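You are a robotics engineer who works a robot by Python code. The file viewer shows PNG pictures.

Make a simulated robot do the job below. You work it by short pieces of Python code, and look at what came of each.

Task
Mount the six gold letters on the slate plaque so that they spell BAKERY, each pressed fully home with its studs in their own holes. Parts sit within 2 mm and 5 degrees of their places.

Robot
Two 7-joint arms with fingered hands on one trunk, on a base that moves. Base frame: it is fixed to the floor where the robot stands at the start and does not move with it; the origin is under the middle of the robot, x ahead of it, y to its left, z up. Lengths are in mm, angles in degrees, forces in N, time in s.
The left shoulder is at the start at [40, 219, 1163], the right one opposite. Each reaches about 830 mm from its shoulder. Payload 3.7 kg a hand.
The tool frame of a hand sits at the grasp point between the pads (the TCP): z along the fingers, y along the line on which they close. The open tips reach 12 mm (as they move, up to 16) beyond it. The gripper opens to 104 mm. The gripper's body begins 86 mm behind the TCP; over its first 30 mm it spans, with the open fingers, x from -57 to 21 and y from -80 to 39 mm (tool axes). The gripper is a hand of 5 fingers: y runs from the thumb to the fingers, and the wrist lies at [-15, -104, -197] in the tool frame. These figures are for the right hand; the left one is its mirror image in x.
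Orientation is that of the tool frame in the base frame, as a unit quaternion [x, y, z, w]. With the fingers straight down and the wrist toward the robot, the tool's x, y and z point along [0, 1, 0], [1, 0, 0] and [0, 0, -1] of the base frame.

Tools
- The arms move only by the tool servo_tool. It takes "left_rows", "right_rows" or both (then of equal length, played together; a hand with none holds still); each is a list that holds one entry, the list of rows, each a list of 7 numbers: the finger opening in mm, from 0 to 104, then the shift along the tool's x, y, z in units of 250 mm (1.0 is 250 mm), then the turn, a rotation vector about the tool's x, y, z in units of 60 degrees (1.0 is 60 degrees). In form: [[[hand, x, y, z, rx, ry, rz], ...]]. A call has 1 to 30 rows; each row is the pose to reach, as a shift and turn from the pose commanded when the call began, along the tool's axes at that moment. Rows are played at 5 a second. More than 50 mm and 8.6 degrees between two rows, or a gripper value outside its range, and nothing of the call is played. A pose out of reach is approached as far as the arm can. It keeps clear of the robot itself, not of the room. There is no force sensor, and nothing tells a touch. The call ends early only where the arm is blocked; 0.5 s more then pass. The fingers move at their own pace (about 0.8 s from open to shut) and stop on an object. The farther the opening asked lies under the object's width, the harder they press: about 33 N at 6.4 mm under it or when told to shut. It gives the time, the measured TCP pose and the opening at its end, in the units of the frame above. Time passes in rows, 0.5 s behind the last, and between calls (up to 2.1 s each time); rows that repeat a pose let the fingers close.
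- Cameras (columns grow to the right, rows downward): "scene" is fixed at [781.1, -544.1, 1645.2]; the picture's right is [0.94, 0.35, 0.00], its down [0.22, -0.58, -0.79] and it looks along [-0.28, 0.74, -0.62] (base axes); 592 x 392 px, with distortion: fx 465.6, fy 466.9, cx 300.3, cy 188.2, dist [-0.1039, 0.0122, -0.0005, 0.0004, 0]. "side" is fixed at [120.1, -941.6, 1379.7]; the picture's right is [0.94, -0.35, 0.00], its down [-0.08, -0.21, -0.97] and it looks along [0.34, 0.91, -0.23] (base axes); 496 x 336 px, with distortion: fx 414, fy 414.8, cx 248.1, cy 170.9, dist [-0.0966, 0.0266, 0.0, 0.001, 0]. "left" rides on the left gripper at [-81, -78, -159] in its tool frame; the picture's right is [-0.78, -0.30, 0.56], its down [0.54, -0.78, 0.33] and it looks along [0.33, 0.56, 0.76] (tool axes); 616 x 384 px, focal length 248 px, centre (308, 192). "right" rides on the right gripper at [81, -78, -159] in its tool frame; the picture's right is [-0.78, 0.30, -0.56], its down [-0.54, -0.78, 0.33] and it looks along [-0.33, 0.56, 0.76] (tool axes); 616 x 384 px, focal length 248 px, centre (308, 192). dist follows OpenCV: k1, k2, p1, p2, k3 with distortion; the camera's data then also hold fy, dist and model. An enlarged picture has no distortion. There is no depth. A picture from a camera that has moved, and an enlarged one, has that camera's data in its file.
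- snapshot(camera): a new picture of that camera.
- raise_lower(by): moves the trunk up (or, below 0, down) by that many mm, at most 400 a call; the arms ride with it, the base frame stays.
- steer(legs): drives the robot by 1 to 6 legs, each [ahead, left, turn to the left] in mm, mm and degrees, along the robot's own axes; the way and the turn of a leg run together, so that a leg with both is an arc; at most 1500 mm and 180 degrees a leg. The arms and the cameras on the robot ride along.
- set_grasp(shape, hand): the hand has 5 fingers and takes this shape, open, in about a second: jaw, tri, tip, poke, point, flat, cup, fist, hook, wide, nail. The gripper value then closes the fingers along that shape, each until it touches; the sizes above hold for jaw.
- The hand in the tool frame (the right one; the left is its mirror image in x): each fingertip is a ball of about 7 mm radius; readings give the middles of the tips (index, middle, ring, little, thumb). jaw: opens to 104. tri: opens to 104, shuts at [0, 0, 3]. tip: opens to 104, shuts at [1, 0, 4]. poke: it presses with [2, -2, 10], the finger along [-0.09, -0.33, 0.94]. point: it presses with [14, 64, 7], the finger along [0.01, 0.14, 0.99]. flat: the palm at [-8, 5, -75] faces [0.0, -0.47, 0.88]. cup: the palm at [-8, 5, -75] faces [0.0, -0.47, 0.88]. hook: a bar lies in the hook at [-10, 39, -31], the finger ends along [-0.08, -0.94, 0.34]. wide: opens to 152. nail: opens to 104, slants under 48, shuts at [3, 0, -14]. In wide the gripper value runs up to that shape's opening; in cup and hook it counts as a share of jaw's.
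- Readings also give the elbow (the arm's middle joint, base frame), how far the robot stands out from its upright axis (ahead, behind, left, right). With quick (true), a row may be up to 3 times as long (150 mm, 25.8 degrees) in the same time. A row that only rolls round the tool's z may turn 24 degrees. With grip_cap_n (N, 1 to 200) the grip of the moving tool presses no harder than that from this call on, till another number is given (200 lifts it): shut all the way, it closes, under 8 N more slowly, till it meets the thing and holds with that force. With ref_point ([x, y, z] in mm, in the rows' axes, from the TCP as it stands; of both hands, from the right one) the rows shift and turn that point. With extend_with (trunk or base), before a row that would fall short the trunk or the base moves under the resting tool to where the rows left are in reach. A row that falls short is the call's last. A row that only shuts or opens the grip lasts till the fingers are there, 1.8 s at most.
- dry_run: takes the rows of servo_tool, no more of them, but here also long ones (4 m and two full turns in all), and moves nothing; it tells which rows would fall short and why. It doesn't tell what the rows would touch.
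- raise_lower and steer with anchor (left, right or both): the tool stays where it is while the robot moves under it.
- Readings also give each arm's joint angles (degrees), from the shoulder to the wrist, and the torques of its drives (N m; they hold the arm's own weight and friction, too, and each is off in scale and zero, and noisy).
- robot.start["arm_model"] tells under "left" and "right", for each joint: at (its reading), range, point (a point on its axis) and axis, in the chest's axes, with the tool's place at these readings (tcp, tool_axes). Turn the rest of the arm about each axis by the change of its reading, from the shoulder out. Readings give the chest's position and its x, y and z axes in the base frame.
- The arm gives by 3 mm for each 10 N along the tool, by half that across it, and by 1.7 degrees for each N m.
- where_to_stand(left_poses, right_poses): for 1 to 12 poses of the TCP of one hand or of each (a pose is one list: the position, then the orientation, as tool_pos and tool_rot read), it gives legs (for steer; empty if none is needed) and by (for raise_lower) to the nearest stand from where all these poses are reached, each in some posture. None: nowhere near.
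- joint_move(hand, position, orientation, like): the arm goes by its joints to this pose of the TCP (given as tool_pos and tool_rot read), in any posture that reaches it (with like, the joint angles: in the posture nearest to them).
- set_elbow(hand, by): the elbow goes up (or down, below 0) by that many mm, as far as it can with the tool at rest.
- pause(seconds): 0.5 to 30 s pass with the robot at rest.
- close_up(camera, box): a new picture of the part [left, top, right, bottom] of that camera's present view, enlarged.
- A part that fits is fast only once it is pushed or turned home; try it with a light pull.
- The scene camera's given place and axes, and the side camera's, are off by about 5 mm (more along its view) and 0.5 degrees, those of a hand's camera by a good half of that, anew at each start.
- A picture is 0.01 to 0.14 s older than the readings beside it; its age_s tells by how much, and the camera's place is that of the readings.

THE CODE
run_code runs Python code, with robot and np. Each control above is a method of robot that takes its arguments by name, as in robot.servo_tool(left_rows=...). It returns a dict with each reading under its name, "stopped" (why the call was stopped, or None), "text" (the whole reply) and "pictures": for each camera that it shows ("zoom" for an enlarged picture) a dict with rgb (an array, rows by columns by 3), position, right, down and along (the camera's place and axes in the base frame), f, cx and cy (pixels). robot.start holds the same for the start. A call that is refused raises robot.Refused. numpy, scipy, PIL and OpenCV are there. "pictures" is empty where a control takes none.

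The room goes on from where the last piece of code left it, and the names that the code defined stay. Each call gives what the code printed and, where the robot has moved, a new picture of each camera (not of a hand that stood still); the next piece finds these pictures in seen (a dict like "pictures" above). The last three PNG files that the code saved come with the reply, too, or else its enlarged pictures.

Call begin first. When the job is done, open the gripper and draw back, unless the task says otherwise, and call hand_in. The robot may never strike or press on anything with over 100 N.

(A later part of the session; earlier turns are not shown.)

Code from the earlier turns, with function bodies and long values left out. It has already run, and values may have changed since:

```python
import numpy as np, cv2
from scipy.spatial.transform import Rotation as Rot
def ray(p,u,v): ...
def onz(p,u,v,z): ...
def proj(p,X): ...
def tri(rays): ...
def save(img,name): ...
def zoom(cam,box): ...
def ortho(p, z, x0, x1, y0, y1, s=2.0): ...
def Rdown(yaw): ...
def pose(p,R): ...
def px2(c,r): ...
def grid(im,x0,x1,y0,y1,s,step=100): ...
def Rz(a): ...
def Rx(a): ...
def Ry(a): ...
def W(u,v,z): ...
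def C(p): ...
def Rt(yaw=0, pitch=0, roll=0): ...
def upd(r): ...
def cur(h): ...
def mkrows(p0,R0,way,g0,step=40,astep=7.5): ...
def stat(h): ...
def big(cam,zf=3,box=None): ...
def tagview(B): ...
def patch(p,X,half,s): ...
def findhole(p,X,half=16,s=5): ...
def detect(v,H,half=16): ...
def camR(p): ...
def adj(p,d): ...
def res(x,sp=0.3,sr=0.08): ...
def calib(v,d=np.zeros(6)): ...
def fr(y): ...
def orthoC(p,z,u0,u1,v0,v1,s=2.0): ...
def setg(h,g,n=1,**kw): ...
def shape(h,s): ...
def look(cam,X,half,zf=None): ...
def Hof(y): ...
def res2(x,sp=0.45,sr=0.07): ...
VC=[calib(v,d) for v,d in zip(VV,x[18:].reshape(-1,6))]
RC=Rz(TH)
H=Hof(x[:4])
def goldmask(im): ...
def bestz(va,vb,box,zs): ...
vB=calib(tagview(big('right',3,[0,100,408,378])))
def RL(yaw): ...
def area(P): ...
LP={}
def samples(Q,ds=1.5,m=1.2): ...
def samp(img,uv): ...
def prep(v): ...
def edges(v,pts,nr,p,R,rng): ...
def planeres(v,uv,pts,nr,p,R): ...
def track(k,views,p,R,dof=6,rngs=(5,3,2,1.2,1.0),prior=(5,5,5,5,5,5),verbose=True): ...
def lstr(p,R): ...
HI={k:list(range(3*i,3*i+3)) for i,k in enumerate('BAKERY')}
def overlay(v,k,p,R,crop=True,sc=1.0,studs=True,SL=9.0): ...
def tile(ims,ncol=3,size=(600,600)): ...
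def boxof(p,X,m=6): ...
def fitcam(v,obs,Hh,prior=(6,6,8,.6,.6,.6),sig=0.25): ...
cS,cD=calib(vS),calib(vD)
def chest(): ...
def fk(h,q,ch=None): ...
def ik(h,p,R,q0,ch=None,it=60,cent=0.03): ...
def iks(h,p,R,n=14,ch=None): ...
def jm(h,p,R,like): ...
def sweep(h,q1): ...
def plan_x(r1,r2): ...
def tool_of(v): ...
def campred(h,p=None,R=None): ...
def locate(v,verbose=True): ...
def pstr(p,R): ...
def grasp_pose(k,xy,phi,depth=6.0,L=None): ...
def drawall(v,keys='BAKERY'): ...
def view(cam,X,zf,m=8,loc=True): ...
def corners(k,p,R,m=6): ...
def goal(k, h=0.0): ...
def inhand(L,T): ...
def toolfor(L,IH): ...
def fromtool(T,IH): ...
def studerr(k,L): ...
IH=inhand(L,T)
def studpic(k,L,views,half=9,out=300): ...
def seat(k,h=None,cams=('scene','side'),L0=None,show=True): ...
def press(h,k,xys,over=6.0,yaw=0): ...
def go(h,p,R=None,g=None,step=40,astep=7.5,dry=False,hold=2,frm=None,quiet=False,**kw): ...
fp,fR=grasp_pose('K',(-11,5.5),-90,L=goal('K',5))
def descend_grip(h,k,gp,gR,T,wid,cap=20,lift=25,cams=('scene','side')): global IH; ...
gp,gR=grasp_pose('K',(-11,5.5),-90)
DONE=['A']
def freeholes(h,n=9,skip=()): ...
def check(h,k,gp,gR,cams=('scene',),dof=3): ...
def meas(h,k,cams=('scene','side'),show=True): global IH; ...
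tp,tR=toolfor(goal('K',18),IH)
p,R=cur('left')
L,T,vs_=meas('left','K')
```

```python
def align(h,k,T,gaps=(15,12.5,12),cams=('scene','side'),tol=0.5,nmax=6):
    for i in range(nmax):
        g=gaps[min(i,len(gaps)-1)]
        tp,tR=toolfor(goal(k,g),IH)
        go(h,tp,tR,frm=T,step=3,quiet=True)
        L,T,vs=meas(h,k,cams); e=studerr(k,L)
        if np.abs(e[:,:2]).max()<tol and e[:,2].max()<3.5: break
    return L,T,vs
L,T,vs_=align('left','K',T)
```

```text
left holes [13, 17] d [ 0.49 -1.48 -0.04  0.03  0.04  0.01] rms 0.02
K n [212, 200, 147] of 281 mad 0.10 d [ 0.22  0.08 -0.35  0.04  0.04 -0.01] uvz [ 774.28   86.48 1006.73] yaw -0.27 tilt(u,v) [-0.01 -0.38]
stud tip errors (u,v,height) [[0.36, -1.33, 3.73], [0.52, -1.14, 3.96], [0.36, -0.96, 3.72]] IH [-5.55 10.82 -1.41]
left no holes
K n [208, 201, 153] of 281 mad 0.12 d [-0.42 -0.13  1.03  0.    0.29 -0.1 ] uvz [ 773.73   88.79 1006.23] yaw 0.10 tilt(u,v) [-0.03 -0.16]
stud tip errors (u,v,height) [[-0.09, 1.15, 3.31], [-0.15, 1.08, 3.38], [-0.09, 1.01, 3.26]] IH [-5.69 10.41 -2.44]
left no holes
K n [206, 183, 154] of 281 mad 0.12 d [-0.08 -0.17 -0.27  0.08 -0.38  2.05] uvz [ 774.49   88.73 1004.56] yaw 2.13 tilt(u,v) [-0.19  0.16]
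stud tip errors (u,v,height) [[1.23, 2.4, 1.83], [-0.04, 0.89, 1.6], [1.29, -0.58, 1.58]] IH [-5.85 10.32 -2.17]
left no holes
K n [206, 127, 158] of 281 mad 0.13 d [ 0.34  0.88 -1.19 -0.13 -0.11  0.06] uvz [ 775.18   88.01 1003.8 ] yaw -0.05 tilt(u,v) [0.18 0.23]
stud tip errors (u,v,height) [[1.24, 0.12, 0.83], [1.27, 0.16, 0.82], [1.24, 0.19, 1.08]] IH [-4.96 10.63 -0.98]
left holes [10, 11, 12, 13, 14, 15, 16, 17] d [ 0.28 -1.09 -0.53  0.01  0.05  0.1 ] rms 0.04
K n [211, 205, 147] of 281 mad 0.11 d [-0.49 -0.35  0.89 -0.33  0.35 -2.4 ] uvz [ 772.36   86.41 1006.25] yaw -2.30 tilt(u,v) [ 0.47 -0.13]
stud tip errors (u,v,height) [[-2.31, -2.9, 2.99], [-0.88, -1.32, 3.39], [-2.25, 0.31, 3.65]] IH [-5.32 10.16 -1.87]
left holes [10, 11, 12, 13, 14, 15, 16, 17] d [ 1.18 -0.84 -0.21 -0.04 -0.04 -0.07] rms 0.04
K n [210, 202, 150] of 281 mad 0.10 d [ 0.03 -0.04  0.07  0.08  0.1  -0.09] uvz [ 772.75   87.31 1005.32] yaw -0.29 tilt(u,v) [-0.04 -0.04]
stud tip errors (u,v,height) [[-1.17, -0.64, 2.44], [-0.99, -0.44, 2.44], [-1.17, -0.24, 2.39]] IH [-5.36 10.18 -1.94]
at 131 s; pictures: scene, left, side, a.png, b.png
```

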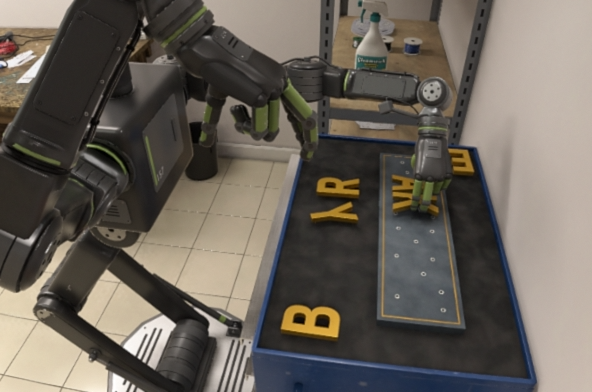

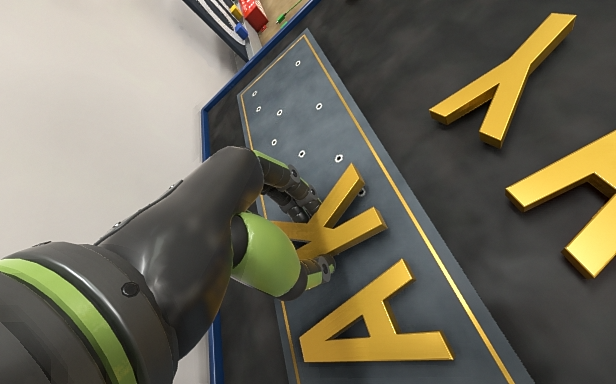

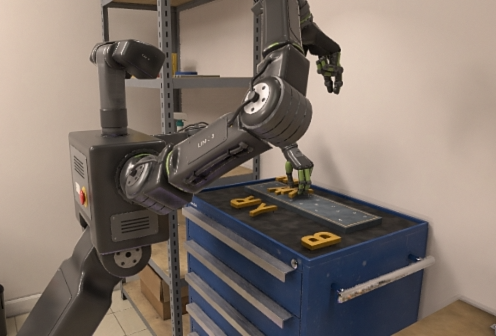

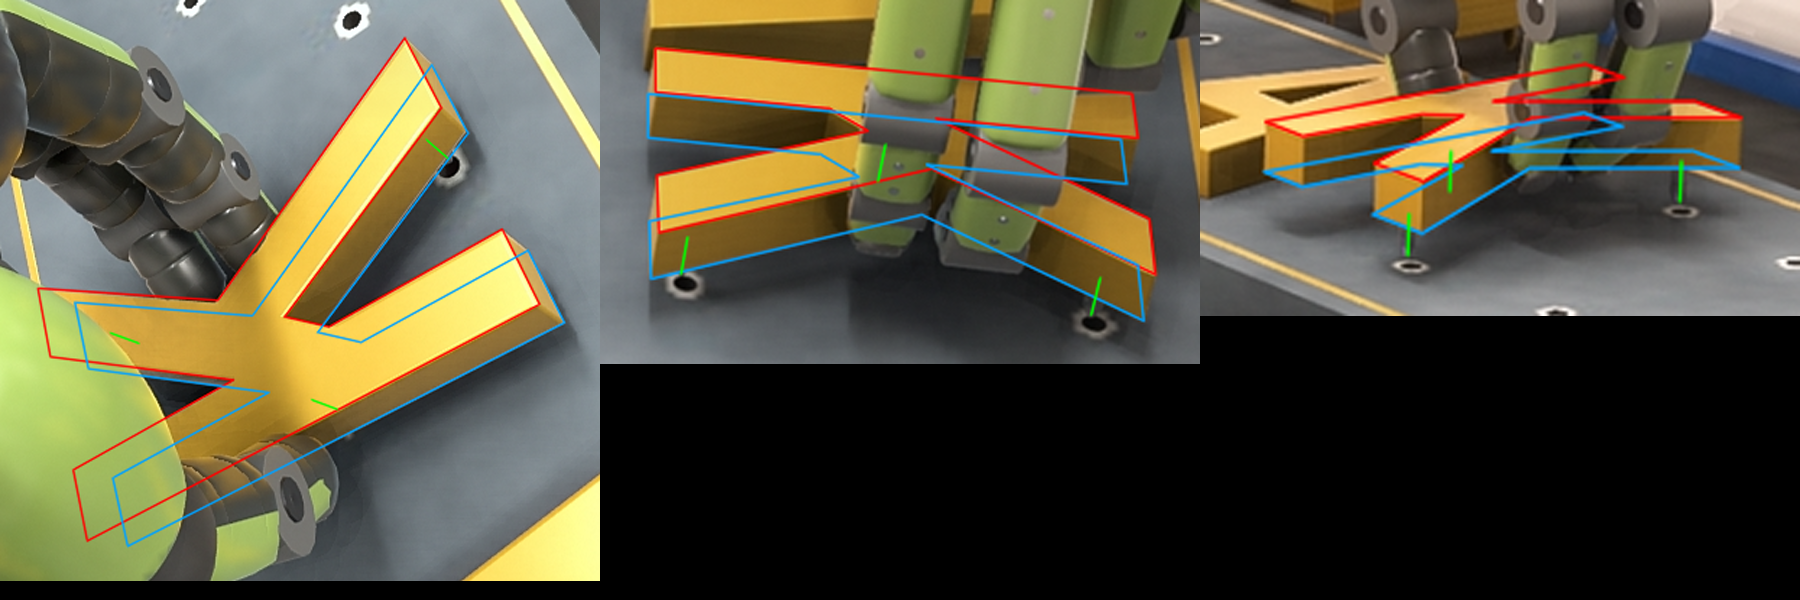

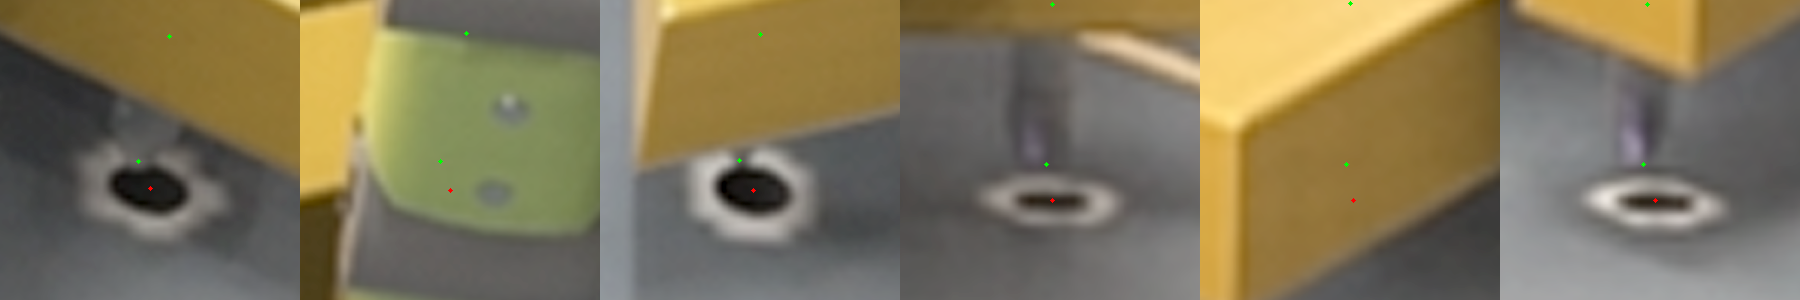

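```python
def locate(v,verbose=True):
    o=detect(v,H,11)
    o={j:f for j,f in o.items() if not any(j in HI[k] for k in DONE)}
    if len(o)>=2:
        d,e=fitcam(v,o,H,prior=(.8,.8,.8,.07,.07,.07),sig=0.12); q=adj(v,d)
        if verbose: print(v['cam'],'holes',list(o),'d',d.round(2),'rms %.2f'%e)
        return q
    if verbose: print(v['cam'],'no holes')
    return v
def nudge(h,k,L,T,gap,gain=0.6):
    gp_,gR_=goal(k,gap)
    p=L[0]+(gp_-L[0])*np.array([gain,gain,1.0]); R=L[1]@Rot.from_rotvec(gain*Rot.from_matrix(L[1].T@gR_).as_rotvec()).as_matrix()
    tp,tR=toolfor((p,R),IH); return go(h,tp,tR,frm=T,step=1.5,hold=3,quiet=True)
def align(h,k,L,T,gaps=(14,12.5,12,11.7,11.5),cams=('scene','side'),tol=0.7,nmax=6):
    for i in range(nmax):
        e=studerr(k,L)
        if np.abs(e[:,:2]).max()<tol and e[:,2].max()<3.0: break
        g=min(gaps[min(i,len(gaps)-1)],max(11.5,e[:,2].mean()+10-0.5))
        nudge(h,k,L,T,g,0.8 if np.abs(e[:,:2]).max()>2.5 else 0.6)
        L,T,vs=meas(h,k,cams)
    return L,T
L,T=align('left','K',L,T)
```

```text
left holes [10, 11, 12, 13, 14, 15, 16, 17] d [ 0.67 -0.24  0.12  0.01  0.   -0.01] rms 0.05
K n [207, 202, 154] of 281 mad 0.10 d [ 0.1  -0.11 -0.23 -0.01 -0.22  1.04] uvz [ 773.19   88.06 1004.63] yaw 1.21 tilt(u,v) [0.02 0.1 ]
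stud tip errors (u,v,height) [[-0.36, 1.1, 1.74], [-1.09, 0.25, 1.7], [-0.35, -0.59, 1.77]] IH [-5.47 10.27 -1.7 ]
left holes [10, 11, 12, 13, 14, 15, 16, 17] d [ 1.45 -1.73  0.04 -0.03 -0.   -0.01] rms 0.05
K n [207, 200, 158] of 281 mad 0.10 d [-0.02 -0.01 -0.07 -0.02 -0.04  0.03] uvz [ 773.63   87.47 1003.88] yaw 0.50 tilt(u,v) [-0.33 -0.04]
stud tip errors (u,v,height) [[0.03, 0.07, 1.2], [-0.27, -0.28, 0.99], [0.04, -0.63, 0.74]] IH [-5.49 10.26 -1.63]
at 132 s; pictures: scene, side, a.png, b.png
```

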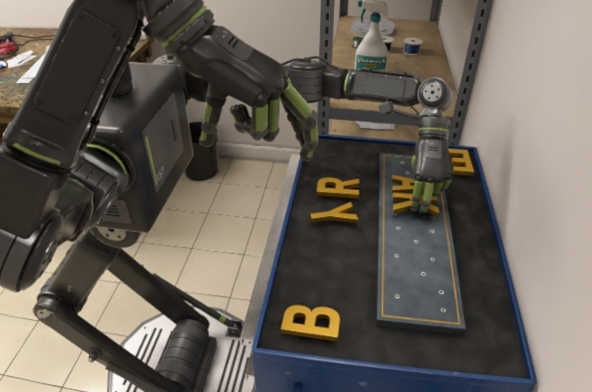

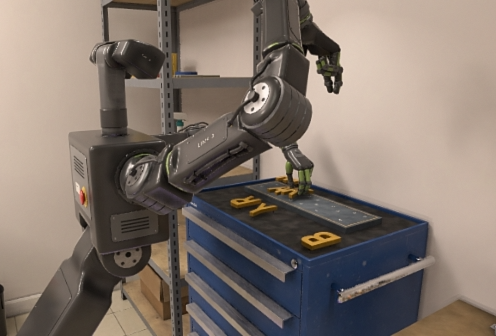

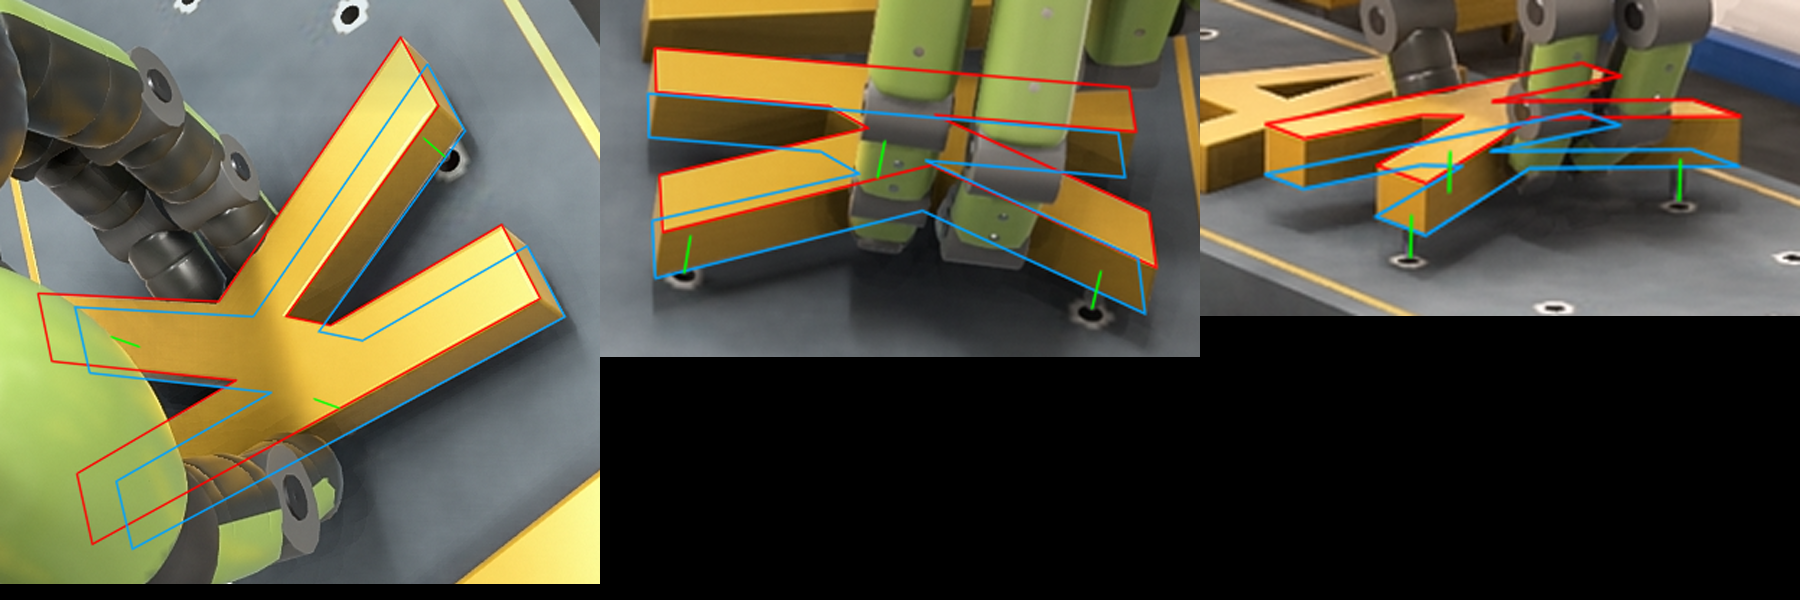

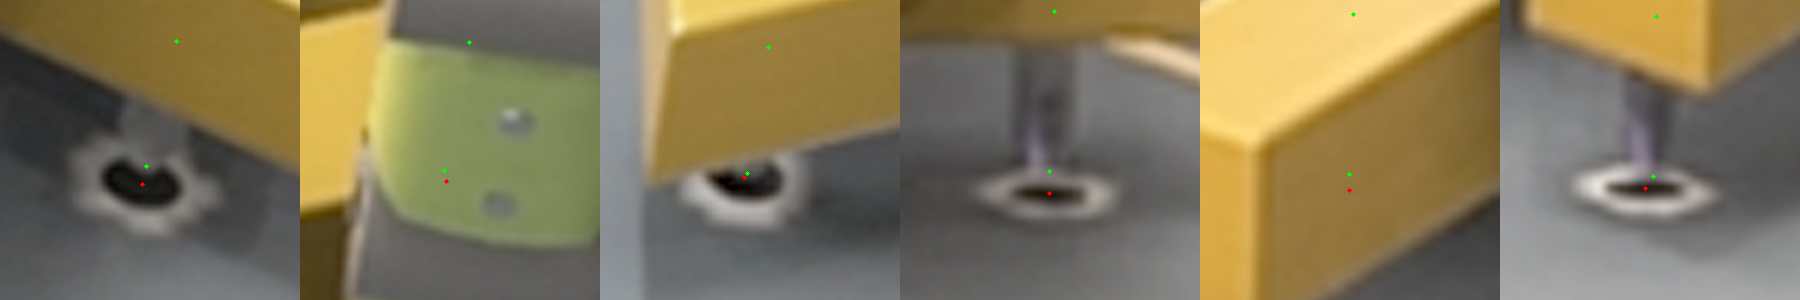

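```python
go('left',T[0]+[0,0,-6],T[1],frm=T,step=1.5)
L,T,vs_=meas('left','K')
```

```text
left uvz [781.   98.1 995.6] yaw -89.0 zax [ 0.006 -0.017 -1.   ] w 27.5 q [89.8, 7.2, -76.8, 27.2, 113.6, -81.7, -70.2] elb [ 510.  288. 1167.]
left holes [10, 11, 12, 13, 14, 15, 16, 17] d [ 0.34 -1.21 -0.39 -0.02  0.02 -0.03] rms 0.04
K n [208, 197, 166] of 281 mad 0.10 d [-0.1  -0.13  0.21  0.02 -0.   -0.1 ] uvz [773.44  87.47 998.22] yaw 0.40 tilt(u,v) [-0.3  -0.02]
stud tip errors (u,v,height) [[-0.2, -0.02, -4.47], [-0.44, -0.29, -4.67], [-0.2, -0.57, -4.89]] IH [-5.61 10.16 -1.83]
at 134 s; pictures: scene, left, side, a.png, b.png
```

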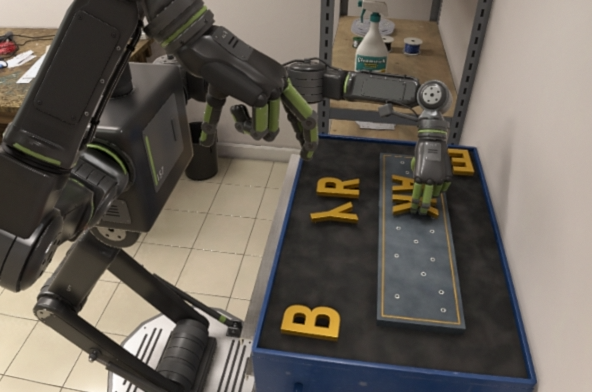

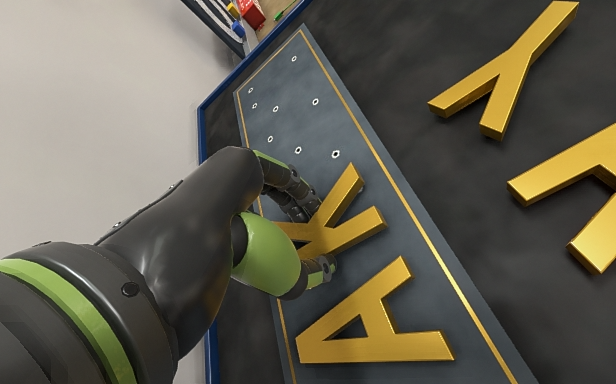

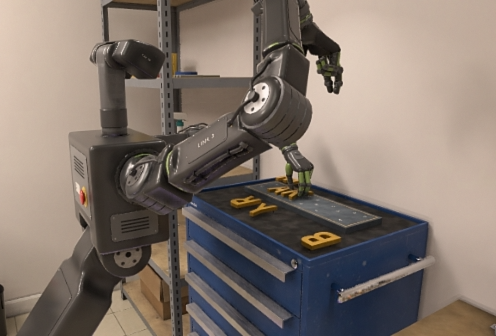

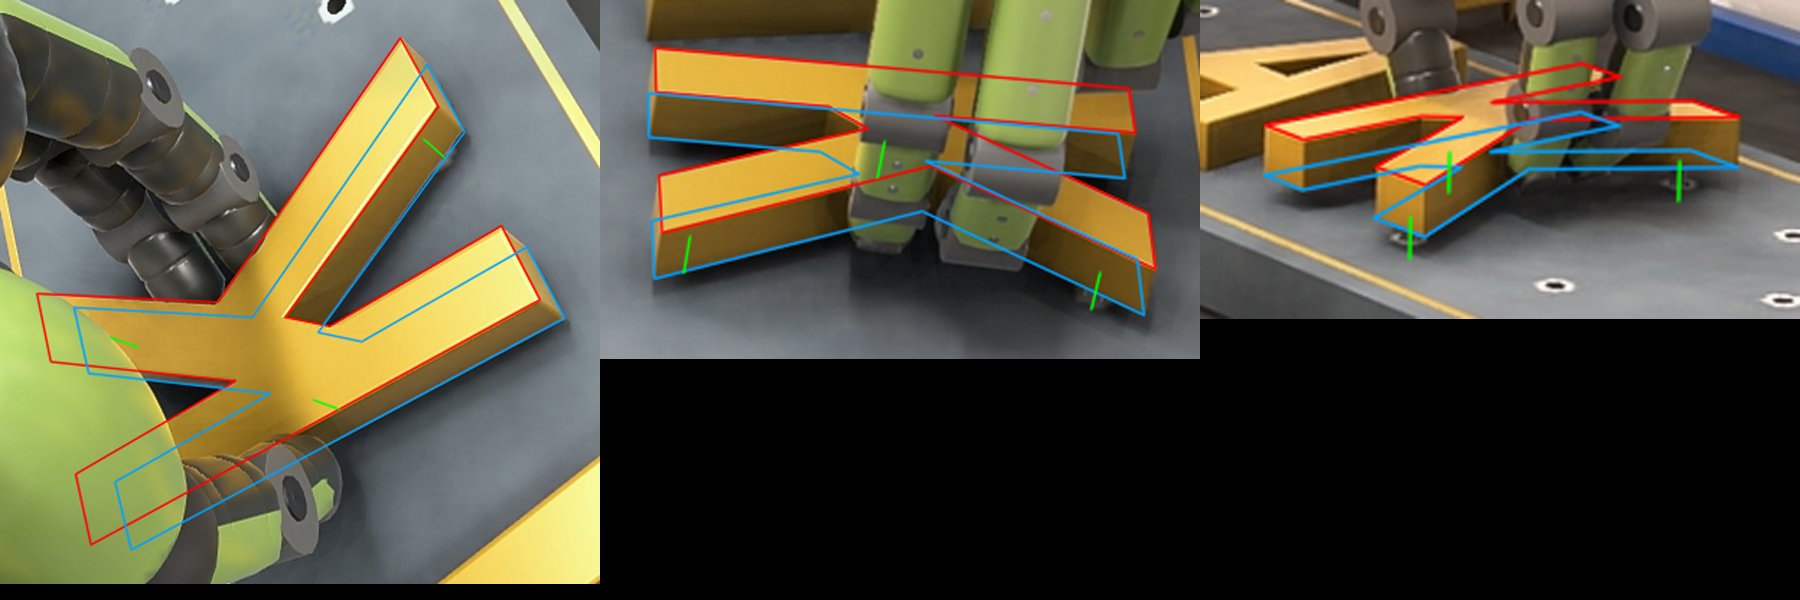

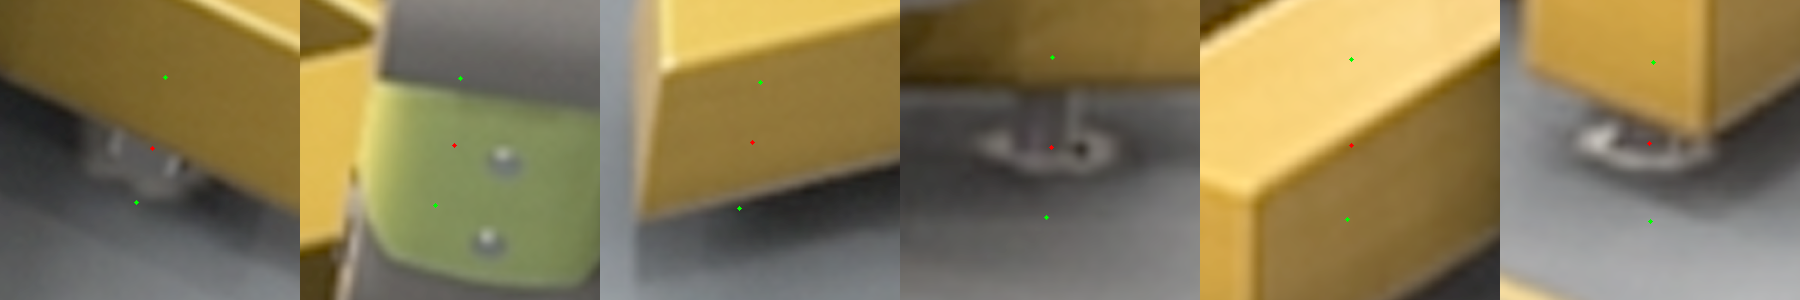

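```python
def seat(k,h=None,cams=('scene','side'),L0=None,show=True):
    L0=L0 or LP[k]
    vs=[view(c,corners(k,*L0,8),6) for c in cams]
    if h: vs=[view(h,np.vstack([corners(k,*L0),freeholes(h,6,k)]),3)]+vs
    L=track(k,vs,*L0,dof=6,rngs=(4,3,2,1.2,1)); LP[k]=L
    e=studerr(k,L); e[:,2]+=10; print('stud (du,dv,gap)',e.round(2).tolist())
    if show: save(tile([overlay(v,k,*L,studs=False) for v in vs],len(vs)),'a.png')
    return L,vs
go('left',T[0]+[0,0,-1.5],T[1],frm=T,step=1.5,quiet=True)
setg('left',48,3); p,R=cur('left'); go('left',p+[0,0,55],R,step=10)
DONE.append('K')
L,vs_=seat('K','left',L0=goal('K',1))
if studerr('K',L)[:,2].max()+10<6:
    p,R=cur('left'); go('left',W(775,110,1065),Rt(-20),astep=7)
    shape('left','poke'); press('left','K',[(-6,3)],over=7,yaw=-20)
    p,R=cur('left'); go('left',p+W(0,30,40),R)
    L,vs_=seat('K','left')
```

```text
left uvz [ 781.9   97.9 1050.8] yaw -89.0 zax [ 0.006 -0.017 -1.   ] w 48.1 q [95.4, 3.4, -74.5, 19.3, 112.9, -87.7, -70.8] elb [ 508.  268. 1201.]
left holes [10, 11, 12, 13, 14, 15] d [-0.41 -1.27 -0.37  0.02 -0.05 -0.02] rms 0.04
K n [256, 281, 273] of 281 mad 0.10 d [-0.03  0.15 -1.06  0.13  0.33 -0.09] uvz [774.01  87.79 992.84] yaw -0.09 tilt(u,v) [-0.13 -0.33]
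stud (du,dv,gap) [[0.18, 0.09, -0.05], [0.23, 0.15, 0.06], [0.18, 0.22, -0.24]]
left uvz [ 773.   111.3 1064.9] yaw -20.1 zax [ 0.    -0.004 -1.   ] w 48.1 q [109.7, 23.2, -103.2, 74.8, 88.4, -58.2, 35.7] elb [ 479.  374. 1259.]
press K (-6, 3) tcp rel. to touch [ 2.6 -1.2 -3. ] dtorque [-4.3 -0.4 -1.5  0.4  0.2 -0.4 -0.1] tip [-4.0, -10.0, -1.3]
left uvz [ 779.8  122.  1056.1] yaw -19.9 zax [ 0.002 -0.004 -1.   ] w 0.0 q [108.3, 24.3, -103.4, 74.3, 87.5, -57.0, 34.6] elb [ 475.  381. 1252.]
left holes [9, 10, 11, 12, 14] d [-0.2   0.82  0.5  -0.09 -0.05  0.03] rms 0.05
K n [281, 281, 271] of 281 mad 0.10 d [ 0.47 -0.15  0.15 -0.02  0.14  0.  ] uvz [773.86  87.33 992.99] yaw -0.08 tilt(u,v) [-0.11 -0.47]
stud (du,dv,gap) [[0.02, -0.32, 0.04], [0.08, -0.26, 0.25], [0.02, -0.2, -0.11]]
at 151 s; pictures: scene, left, side, a.png
```

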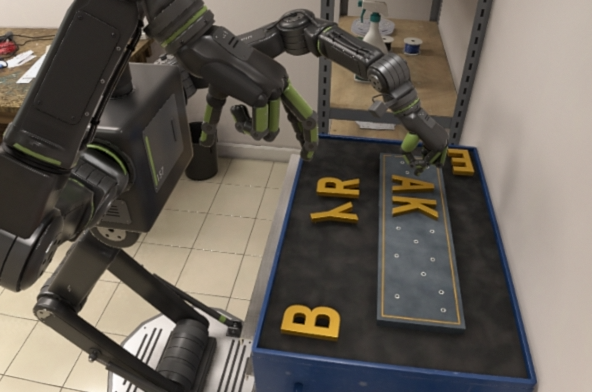

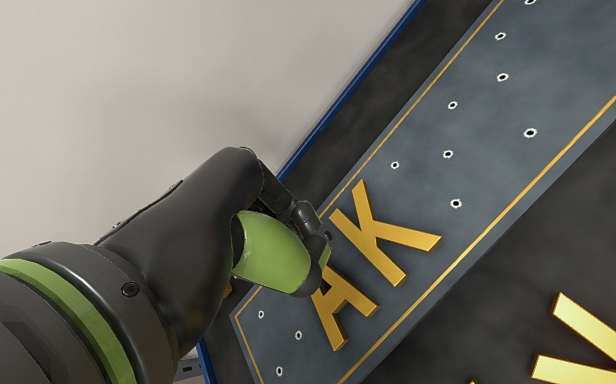

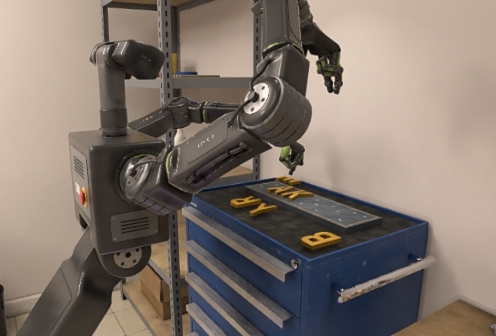

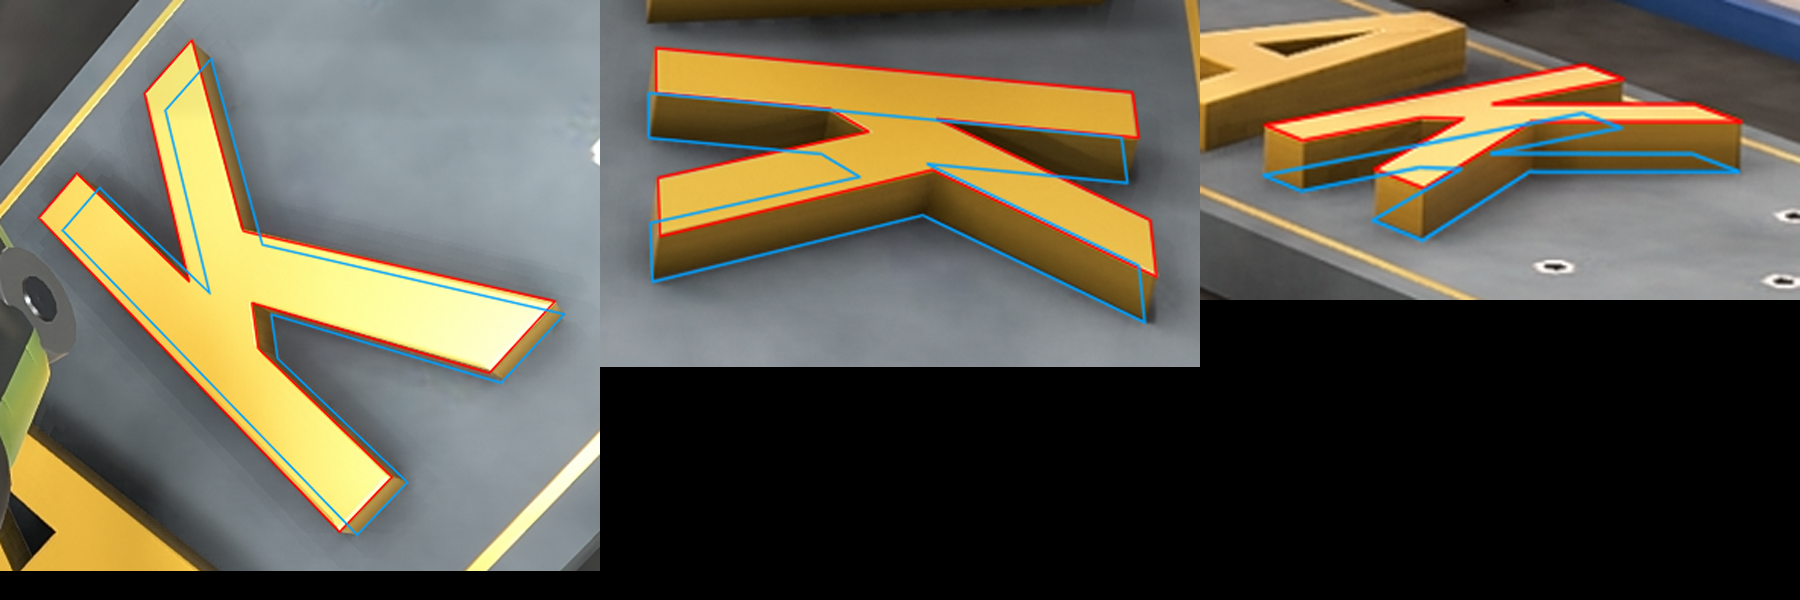

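```python
# rim far-left corner and wall
vr=calib(tagview(big('right',3,[230,120,430,250])))
save(vr['rgb'],'a.png')
save(VC[5]['rgb'][300:900,150:800],'b.png')
save(tile([VC[12]['rgb'][300:1134,700:1224],VC[7]['rgb'][300:900,750:1224]],2,(600,834)),'c.png')
```

```text
at 151 s; pictures: a.png, b.png, c.png
```

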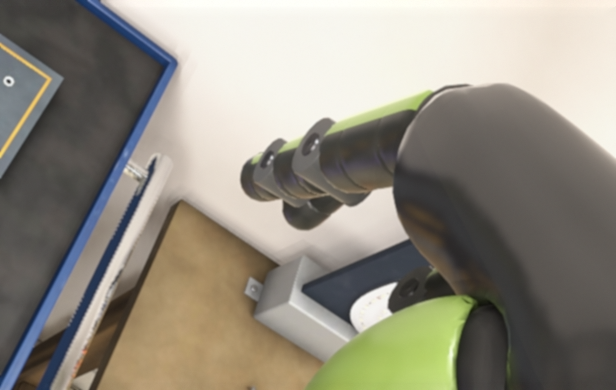

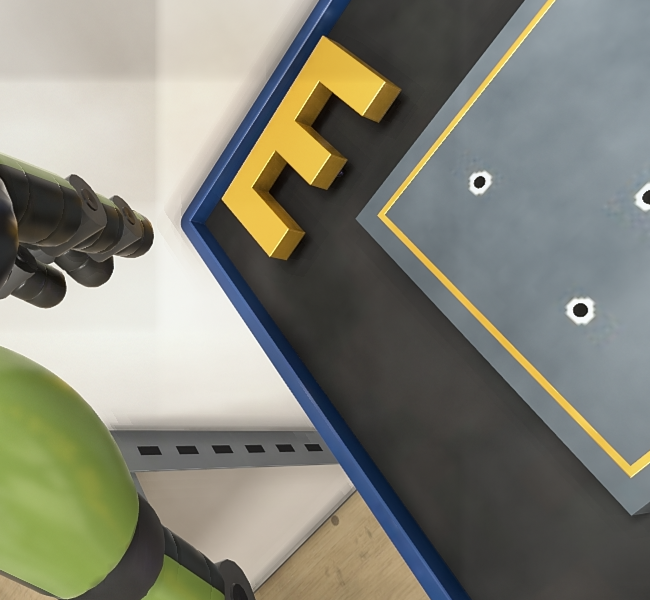

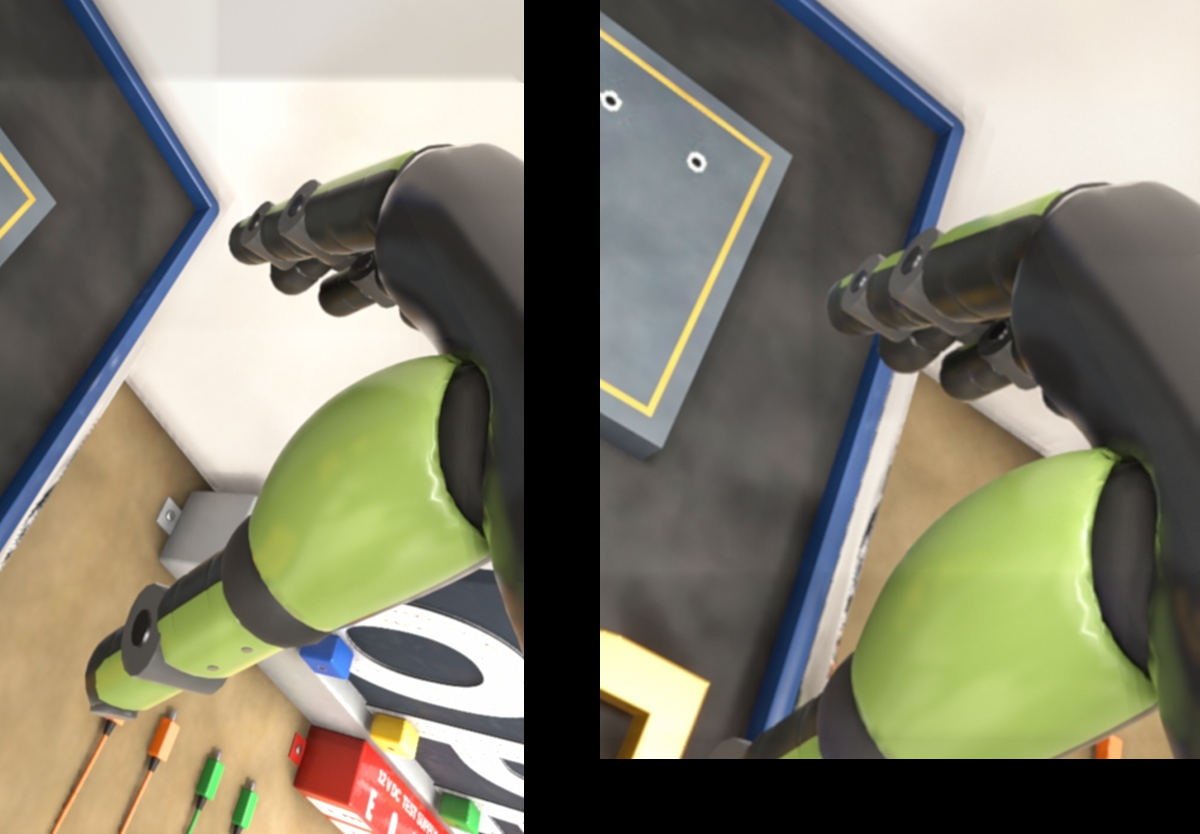

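```python
def T3(*a):
    X,e=tri([ray(v,*p) for v,p in a]); return C(X).round(1),np.round(e,1)
print('bench corner',T3((vr,(180,199)),(vB,(939,282))))
print('rim right back outer',T3((vr,(177,62)),(vB,(963,65)),(VC[12],(700+218,300+207))))
print('rim left back outer',T3((VC[5],(150+181,300+220)),(cS,(1055,80)),(VC[0],(814,432))))
print('rim left back inner',T3((VC[5],(150+194,300+221)),(cS,(1038,88)),(VC[0],(826,436))))
print('shelf post slot',T3((VC[5],(150+256,300+449)),(cS,(939,21))),T3((VC[5],(150+286,300+448)),(cS,(939,21))),T3((VC[5],(150+314,300+447)),(cS,(939,21))))
print('rim front right',T3((cD,(697,531)),(VC[6],(0,0))) if False else C(onz(cD,697,533,975)).round())
```

```text
bench corner (array([ 958.3, -416.2,  771.5]), array([0.8, 0.8]))
rim right back outer (array([ 958. , -290.6,  967.2]), array([1.6, 2. , 0.4]))
rim left back outer (array([957. , 386.4, 968.7]), array([0.9, 1.2, 1.1]))
rim left back inner (array([947.6, 379.5, 967.4]), array([0.7, 1. , 1.5]))
shelf post slot (array([889.5, 486.8, 916.6]), array([34.5, 34.5])) (array([874.7, 456.8, 932.2]), array([41.9, 41.9])) (array([861.7, 430. , 947.3]), array([48., 48.]))
rim front right [ 500. -291.  975.]
at 151 s; pictures: none, as the robot has not moved
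```

```python
shape('left','tri'); setg('left',68,2)
gp,gR=grasp_pose('R',(-1.7,13),90); print(pstr(gp,gR))
go('left',[(gp+[0,0,80],gR,68),(gp,gR,68)],dry=True)
go('left',[(gp+[0,0,85],gR,68)],astep=6); go('left',gp+[0,0,27],gR,step=15)
L,T,vs_=check('left','R',gp,gR,('scene','side'))
```

```text
uvz [590.55 149.6  980.4 ] yaw -87.89 ztilt [0. 0.]
every row is in reach
left uvz [ 593.3  153.  1067.6] yaw -88.0 zax [-0.002 -0.004 -1.   ] w 69.7 q [100.3, 46.3, -85.3, 99.8, 119.9, -69.5, -34.8] elb [ 421.  483. 1209.]
left uvz [ 590.1  151.3 1007. ] yaw -87.7 zax [-0.    -0.002 -1.   ] w 69.7 q [94.7, 47.5, -89.0, 103.3, 114.9, -62.5, -36.2] elb [ 420.  491. 1181.]
left no holes
R n [68, 204, 201] of 272 mad 0.15 d [ 0.01  0.17 -0.05] uvz [603.31 151.78 982.9 ] yaw -177.94 tilt(u,v) [0. 0.]
tool(cam) uvz [ 588.6   152.31 1006.43] yaw -87.93 ztilt [ 0.04 -0.11]
want      uvz [590.55 149.6  980.4 ] yaw -87.89 ztilt [0. 0.]
at 158 s; pictures: scene, left, side, a.png
```

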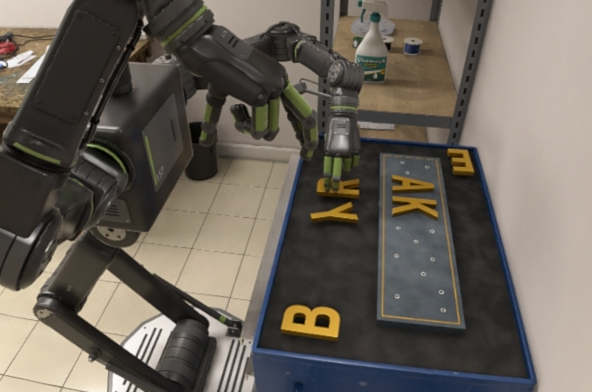

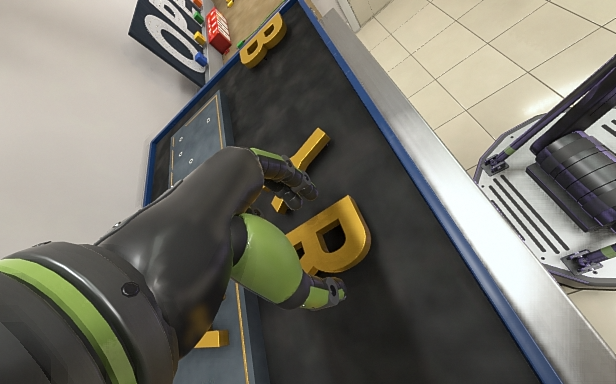

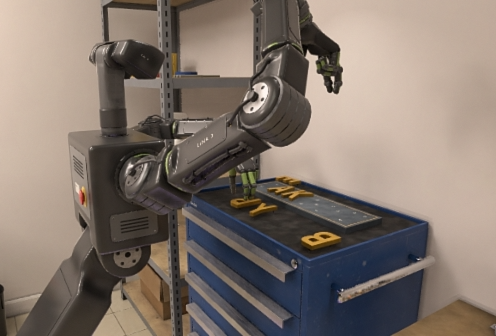

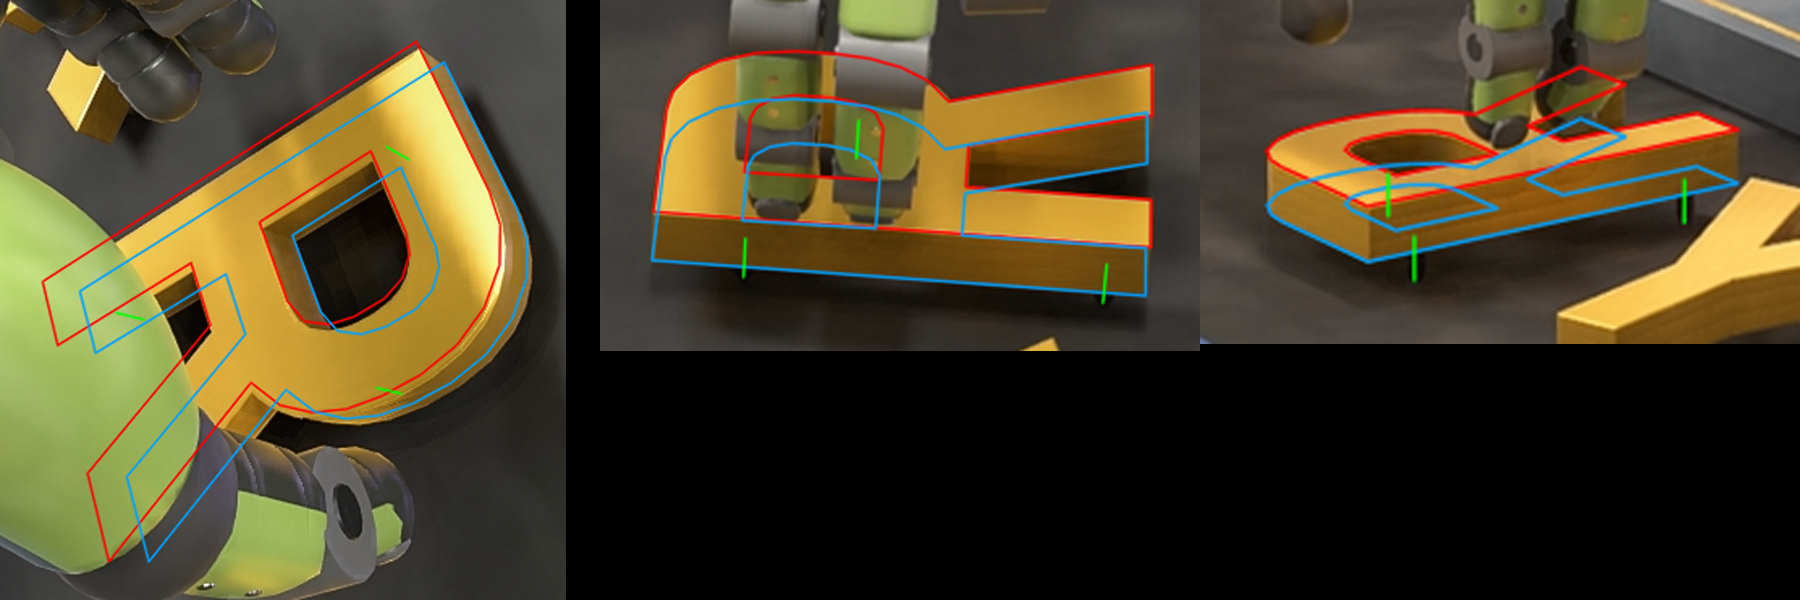

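```python
def locate(v,verbose=True):
    o=detect(v,H,11)
    o={j:f for j,f in o.items() if not any(j in HI[k] for k in DONE)}
    if len(o)>=2:
        d,e=fitcam(v,o,H,prior=(1,1,1,.07,.07,.07),sig=0.12); q=adj(v,d); q['located']=True
        if verbose: print(v['cam'],'holes',list(o),'d',d.round(2),'rms %.2f'%e)
        return q
    if verbose: print(v['cam'],'no holes')
    return v
def reref(v,k,L):
    """shift the hand camera so that it sees letter k at its known pose L"""
    Lh=track(k,[v],*L,dof=6,rngs=(4,3,2,1.2,1),prior=(2,2,0.7,0.02,0.02,0.1),verbose=False)
    q=dict(v); q['position']=v['position']+(L[0]-Lh[0]); print('  reref',(RC.T@(L[0]-Lh[0])).round(2)); return q
def check(h,k,gp,gR,cams=('scene','side'),dof=3):
    vl=view(h,np.vstack([corners(k,*LP[k]),freeholes(h,6)]),3); vs=[view(c,corners(k,*LP[k],15),6) for c in cams]
    if vl.get('located'): L=track(k,[vl]+vs,*LP[k],dof=dof,rngs=(3,2,1.2,1))
    else:
        L=track(k,vs,*LP[k],dof=dof,rngs=(3,2,1.2,1)); vl=reref(vl,k,L)
    tp,tR=tool_of(vl); print('tool(cam)',pstr(tp,tR)); print('want     ',pstr(gp,gR))
    save(tile([overlay(v,k,*L,SL=10) for v in [vl]+vs],1+len(vs)),'a.png')
    return L,(tp,tR),[vl]+vs
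def descend_grip(h,k,gp,gR,T,wid,cap=20,lift=25,cams=('scene','side')):
    global IH
    go(h,[(gp+[0,0,16],gR,None),(gp,gR,None)],frm=T,step=8,quiet=True)
    L,T,vs=check(h,k,gp,gR,cams)
    assert np.linalg.norm(T[0]-gp)<5
    if np.linalg.norm(T[0]-gp)>1.0: go(h,gp+0.2*(T[0]-gp),gR,frm=T,quiet=True)
    setg(h,wid+3,2); r=setg(h,max(0,wid-17),3,grip_cap_n=cap); print('width',r[h+'_width'],r[h+'_fingertips'])
    IH=inhand(L,(gp,gR))
    p,R=cur(h); go(h,p+[0,0,lift],R,step=6)
    LP[k]=fromtool(cur(h),IH)
    L,T,vs=check(h,k,gp,gR,cams,dof=6); LP[k]=L; IH=inhand(L,T); print('in hand',IH[0].round(2))
    return L,T,vs
LP['R']=L; T=tool_of(reref(vs_[0],'R',L)); print(pstr(*T))
L,T,vs_=descend_grip('left','R',gp,gR,T,54)
```

```text
reref [ 0.26 -1.88 -0.74]
uvz [ 588.86  150.43 1005.7 ] yaw -87.93 ztilt [ 0.04 -0.11]
left holes [12, 13, 14, 15, 16, 17] d [ 0.6  -1.29 -0.04  0.05  0.02  0.02] rms 0.05
R n [149, 173, 164] of 272 mad 0.10 d [-0.03  0.06  0.09] uvz [603.25 151.75 982.9 ] yaw -177.85 tilt(u,v) [0. 0.]
tool(cam) uvz [589.1  149.48 981.32] yaw -87.88 ztilt [ 0.08 -0.04]
want      uvz [590.55 149.6  980.4 ] yaw -87.89 ztilt [0. 0.]
width 44.6 [[-8.6, 29.4, 4.7], [8.9, 29.9, 3.8], [25.3, -7.2, -63.0], [36.5, -7.7, -69.5], [0.6, -31.7, 3.6]]
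left uvz [ 593.   150.6 1005.5] yaw -87.8 zax [-0.    -0.002 -1.   ] w 44.6 q [96.0, 47.3, -90.3, 103.0, 115.8, -61.9, -36.6] elb [ 420.  489. 1184.]
left no holes
R n [179, 140] of 272 mad 0.11 d [ 1.4   3.2  -0.56  0.03 -0.21 -1.45] uvz [ 602.45  154.1  1007.43] yaw -179.22 tilt(u,v) [ 0.05 -0.1 ]
  reref [-0.99 -0.41  0.14]
tool(cam) uvz [ 589.97  149.84 1005.2 ] yaw -87.92 ztilt [ 0.07 -0.02]
want      uvz [590.55 149.6  980.4 ] yaw -87.89 ztilt [0. 0.]
in hand [12.62 -3.8  -2.22]
at 164 s; pictures: scene, left, side, a.png
```

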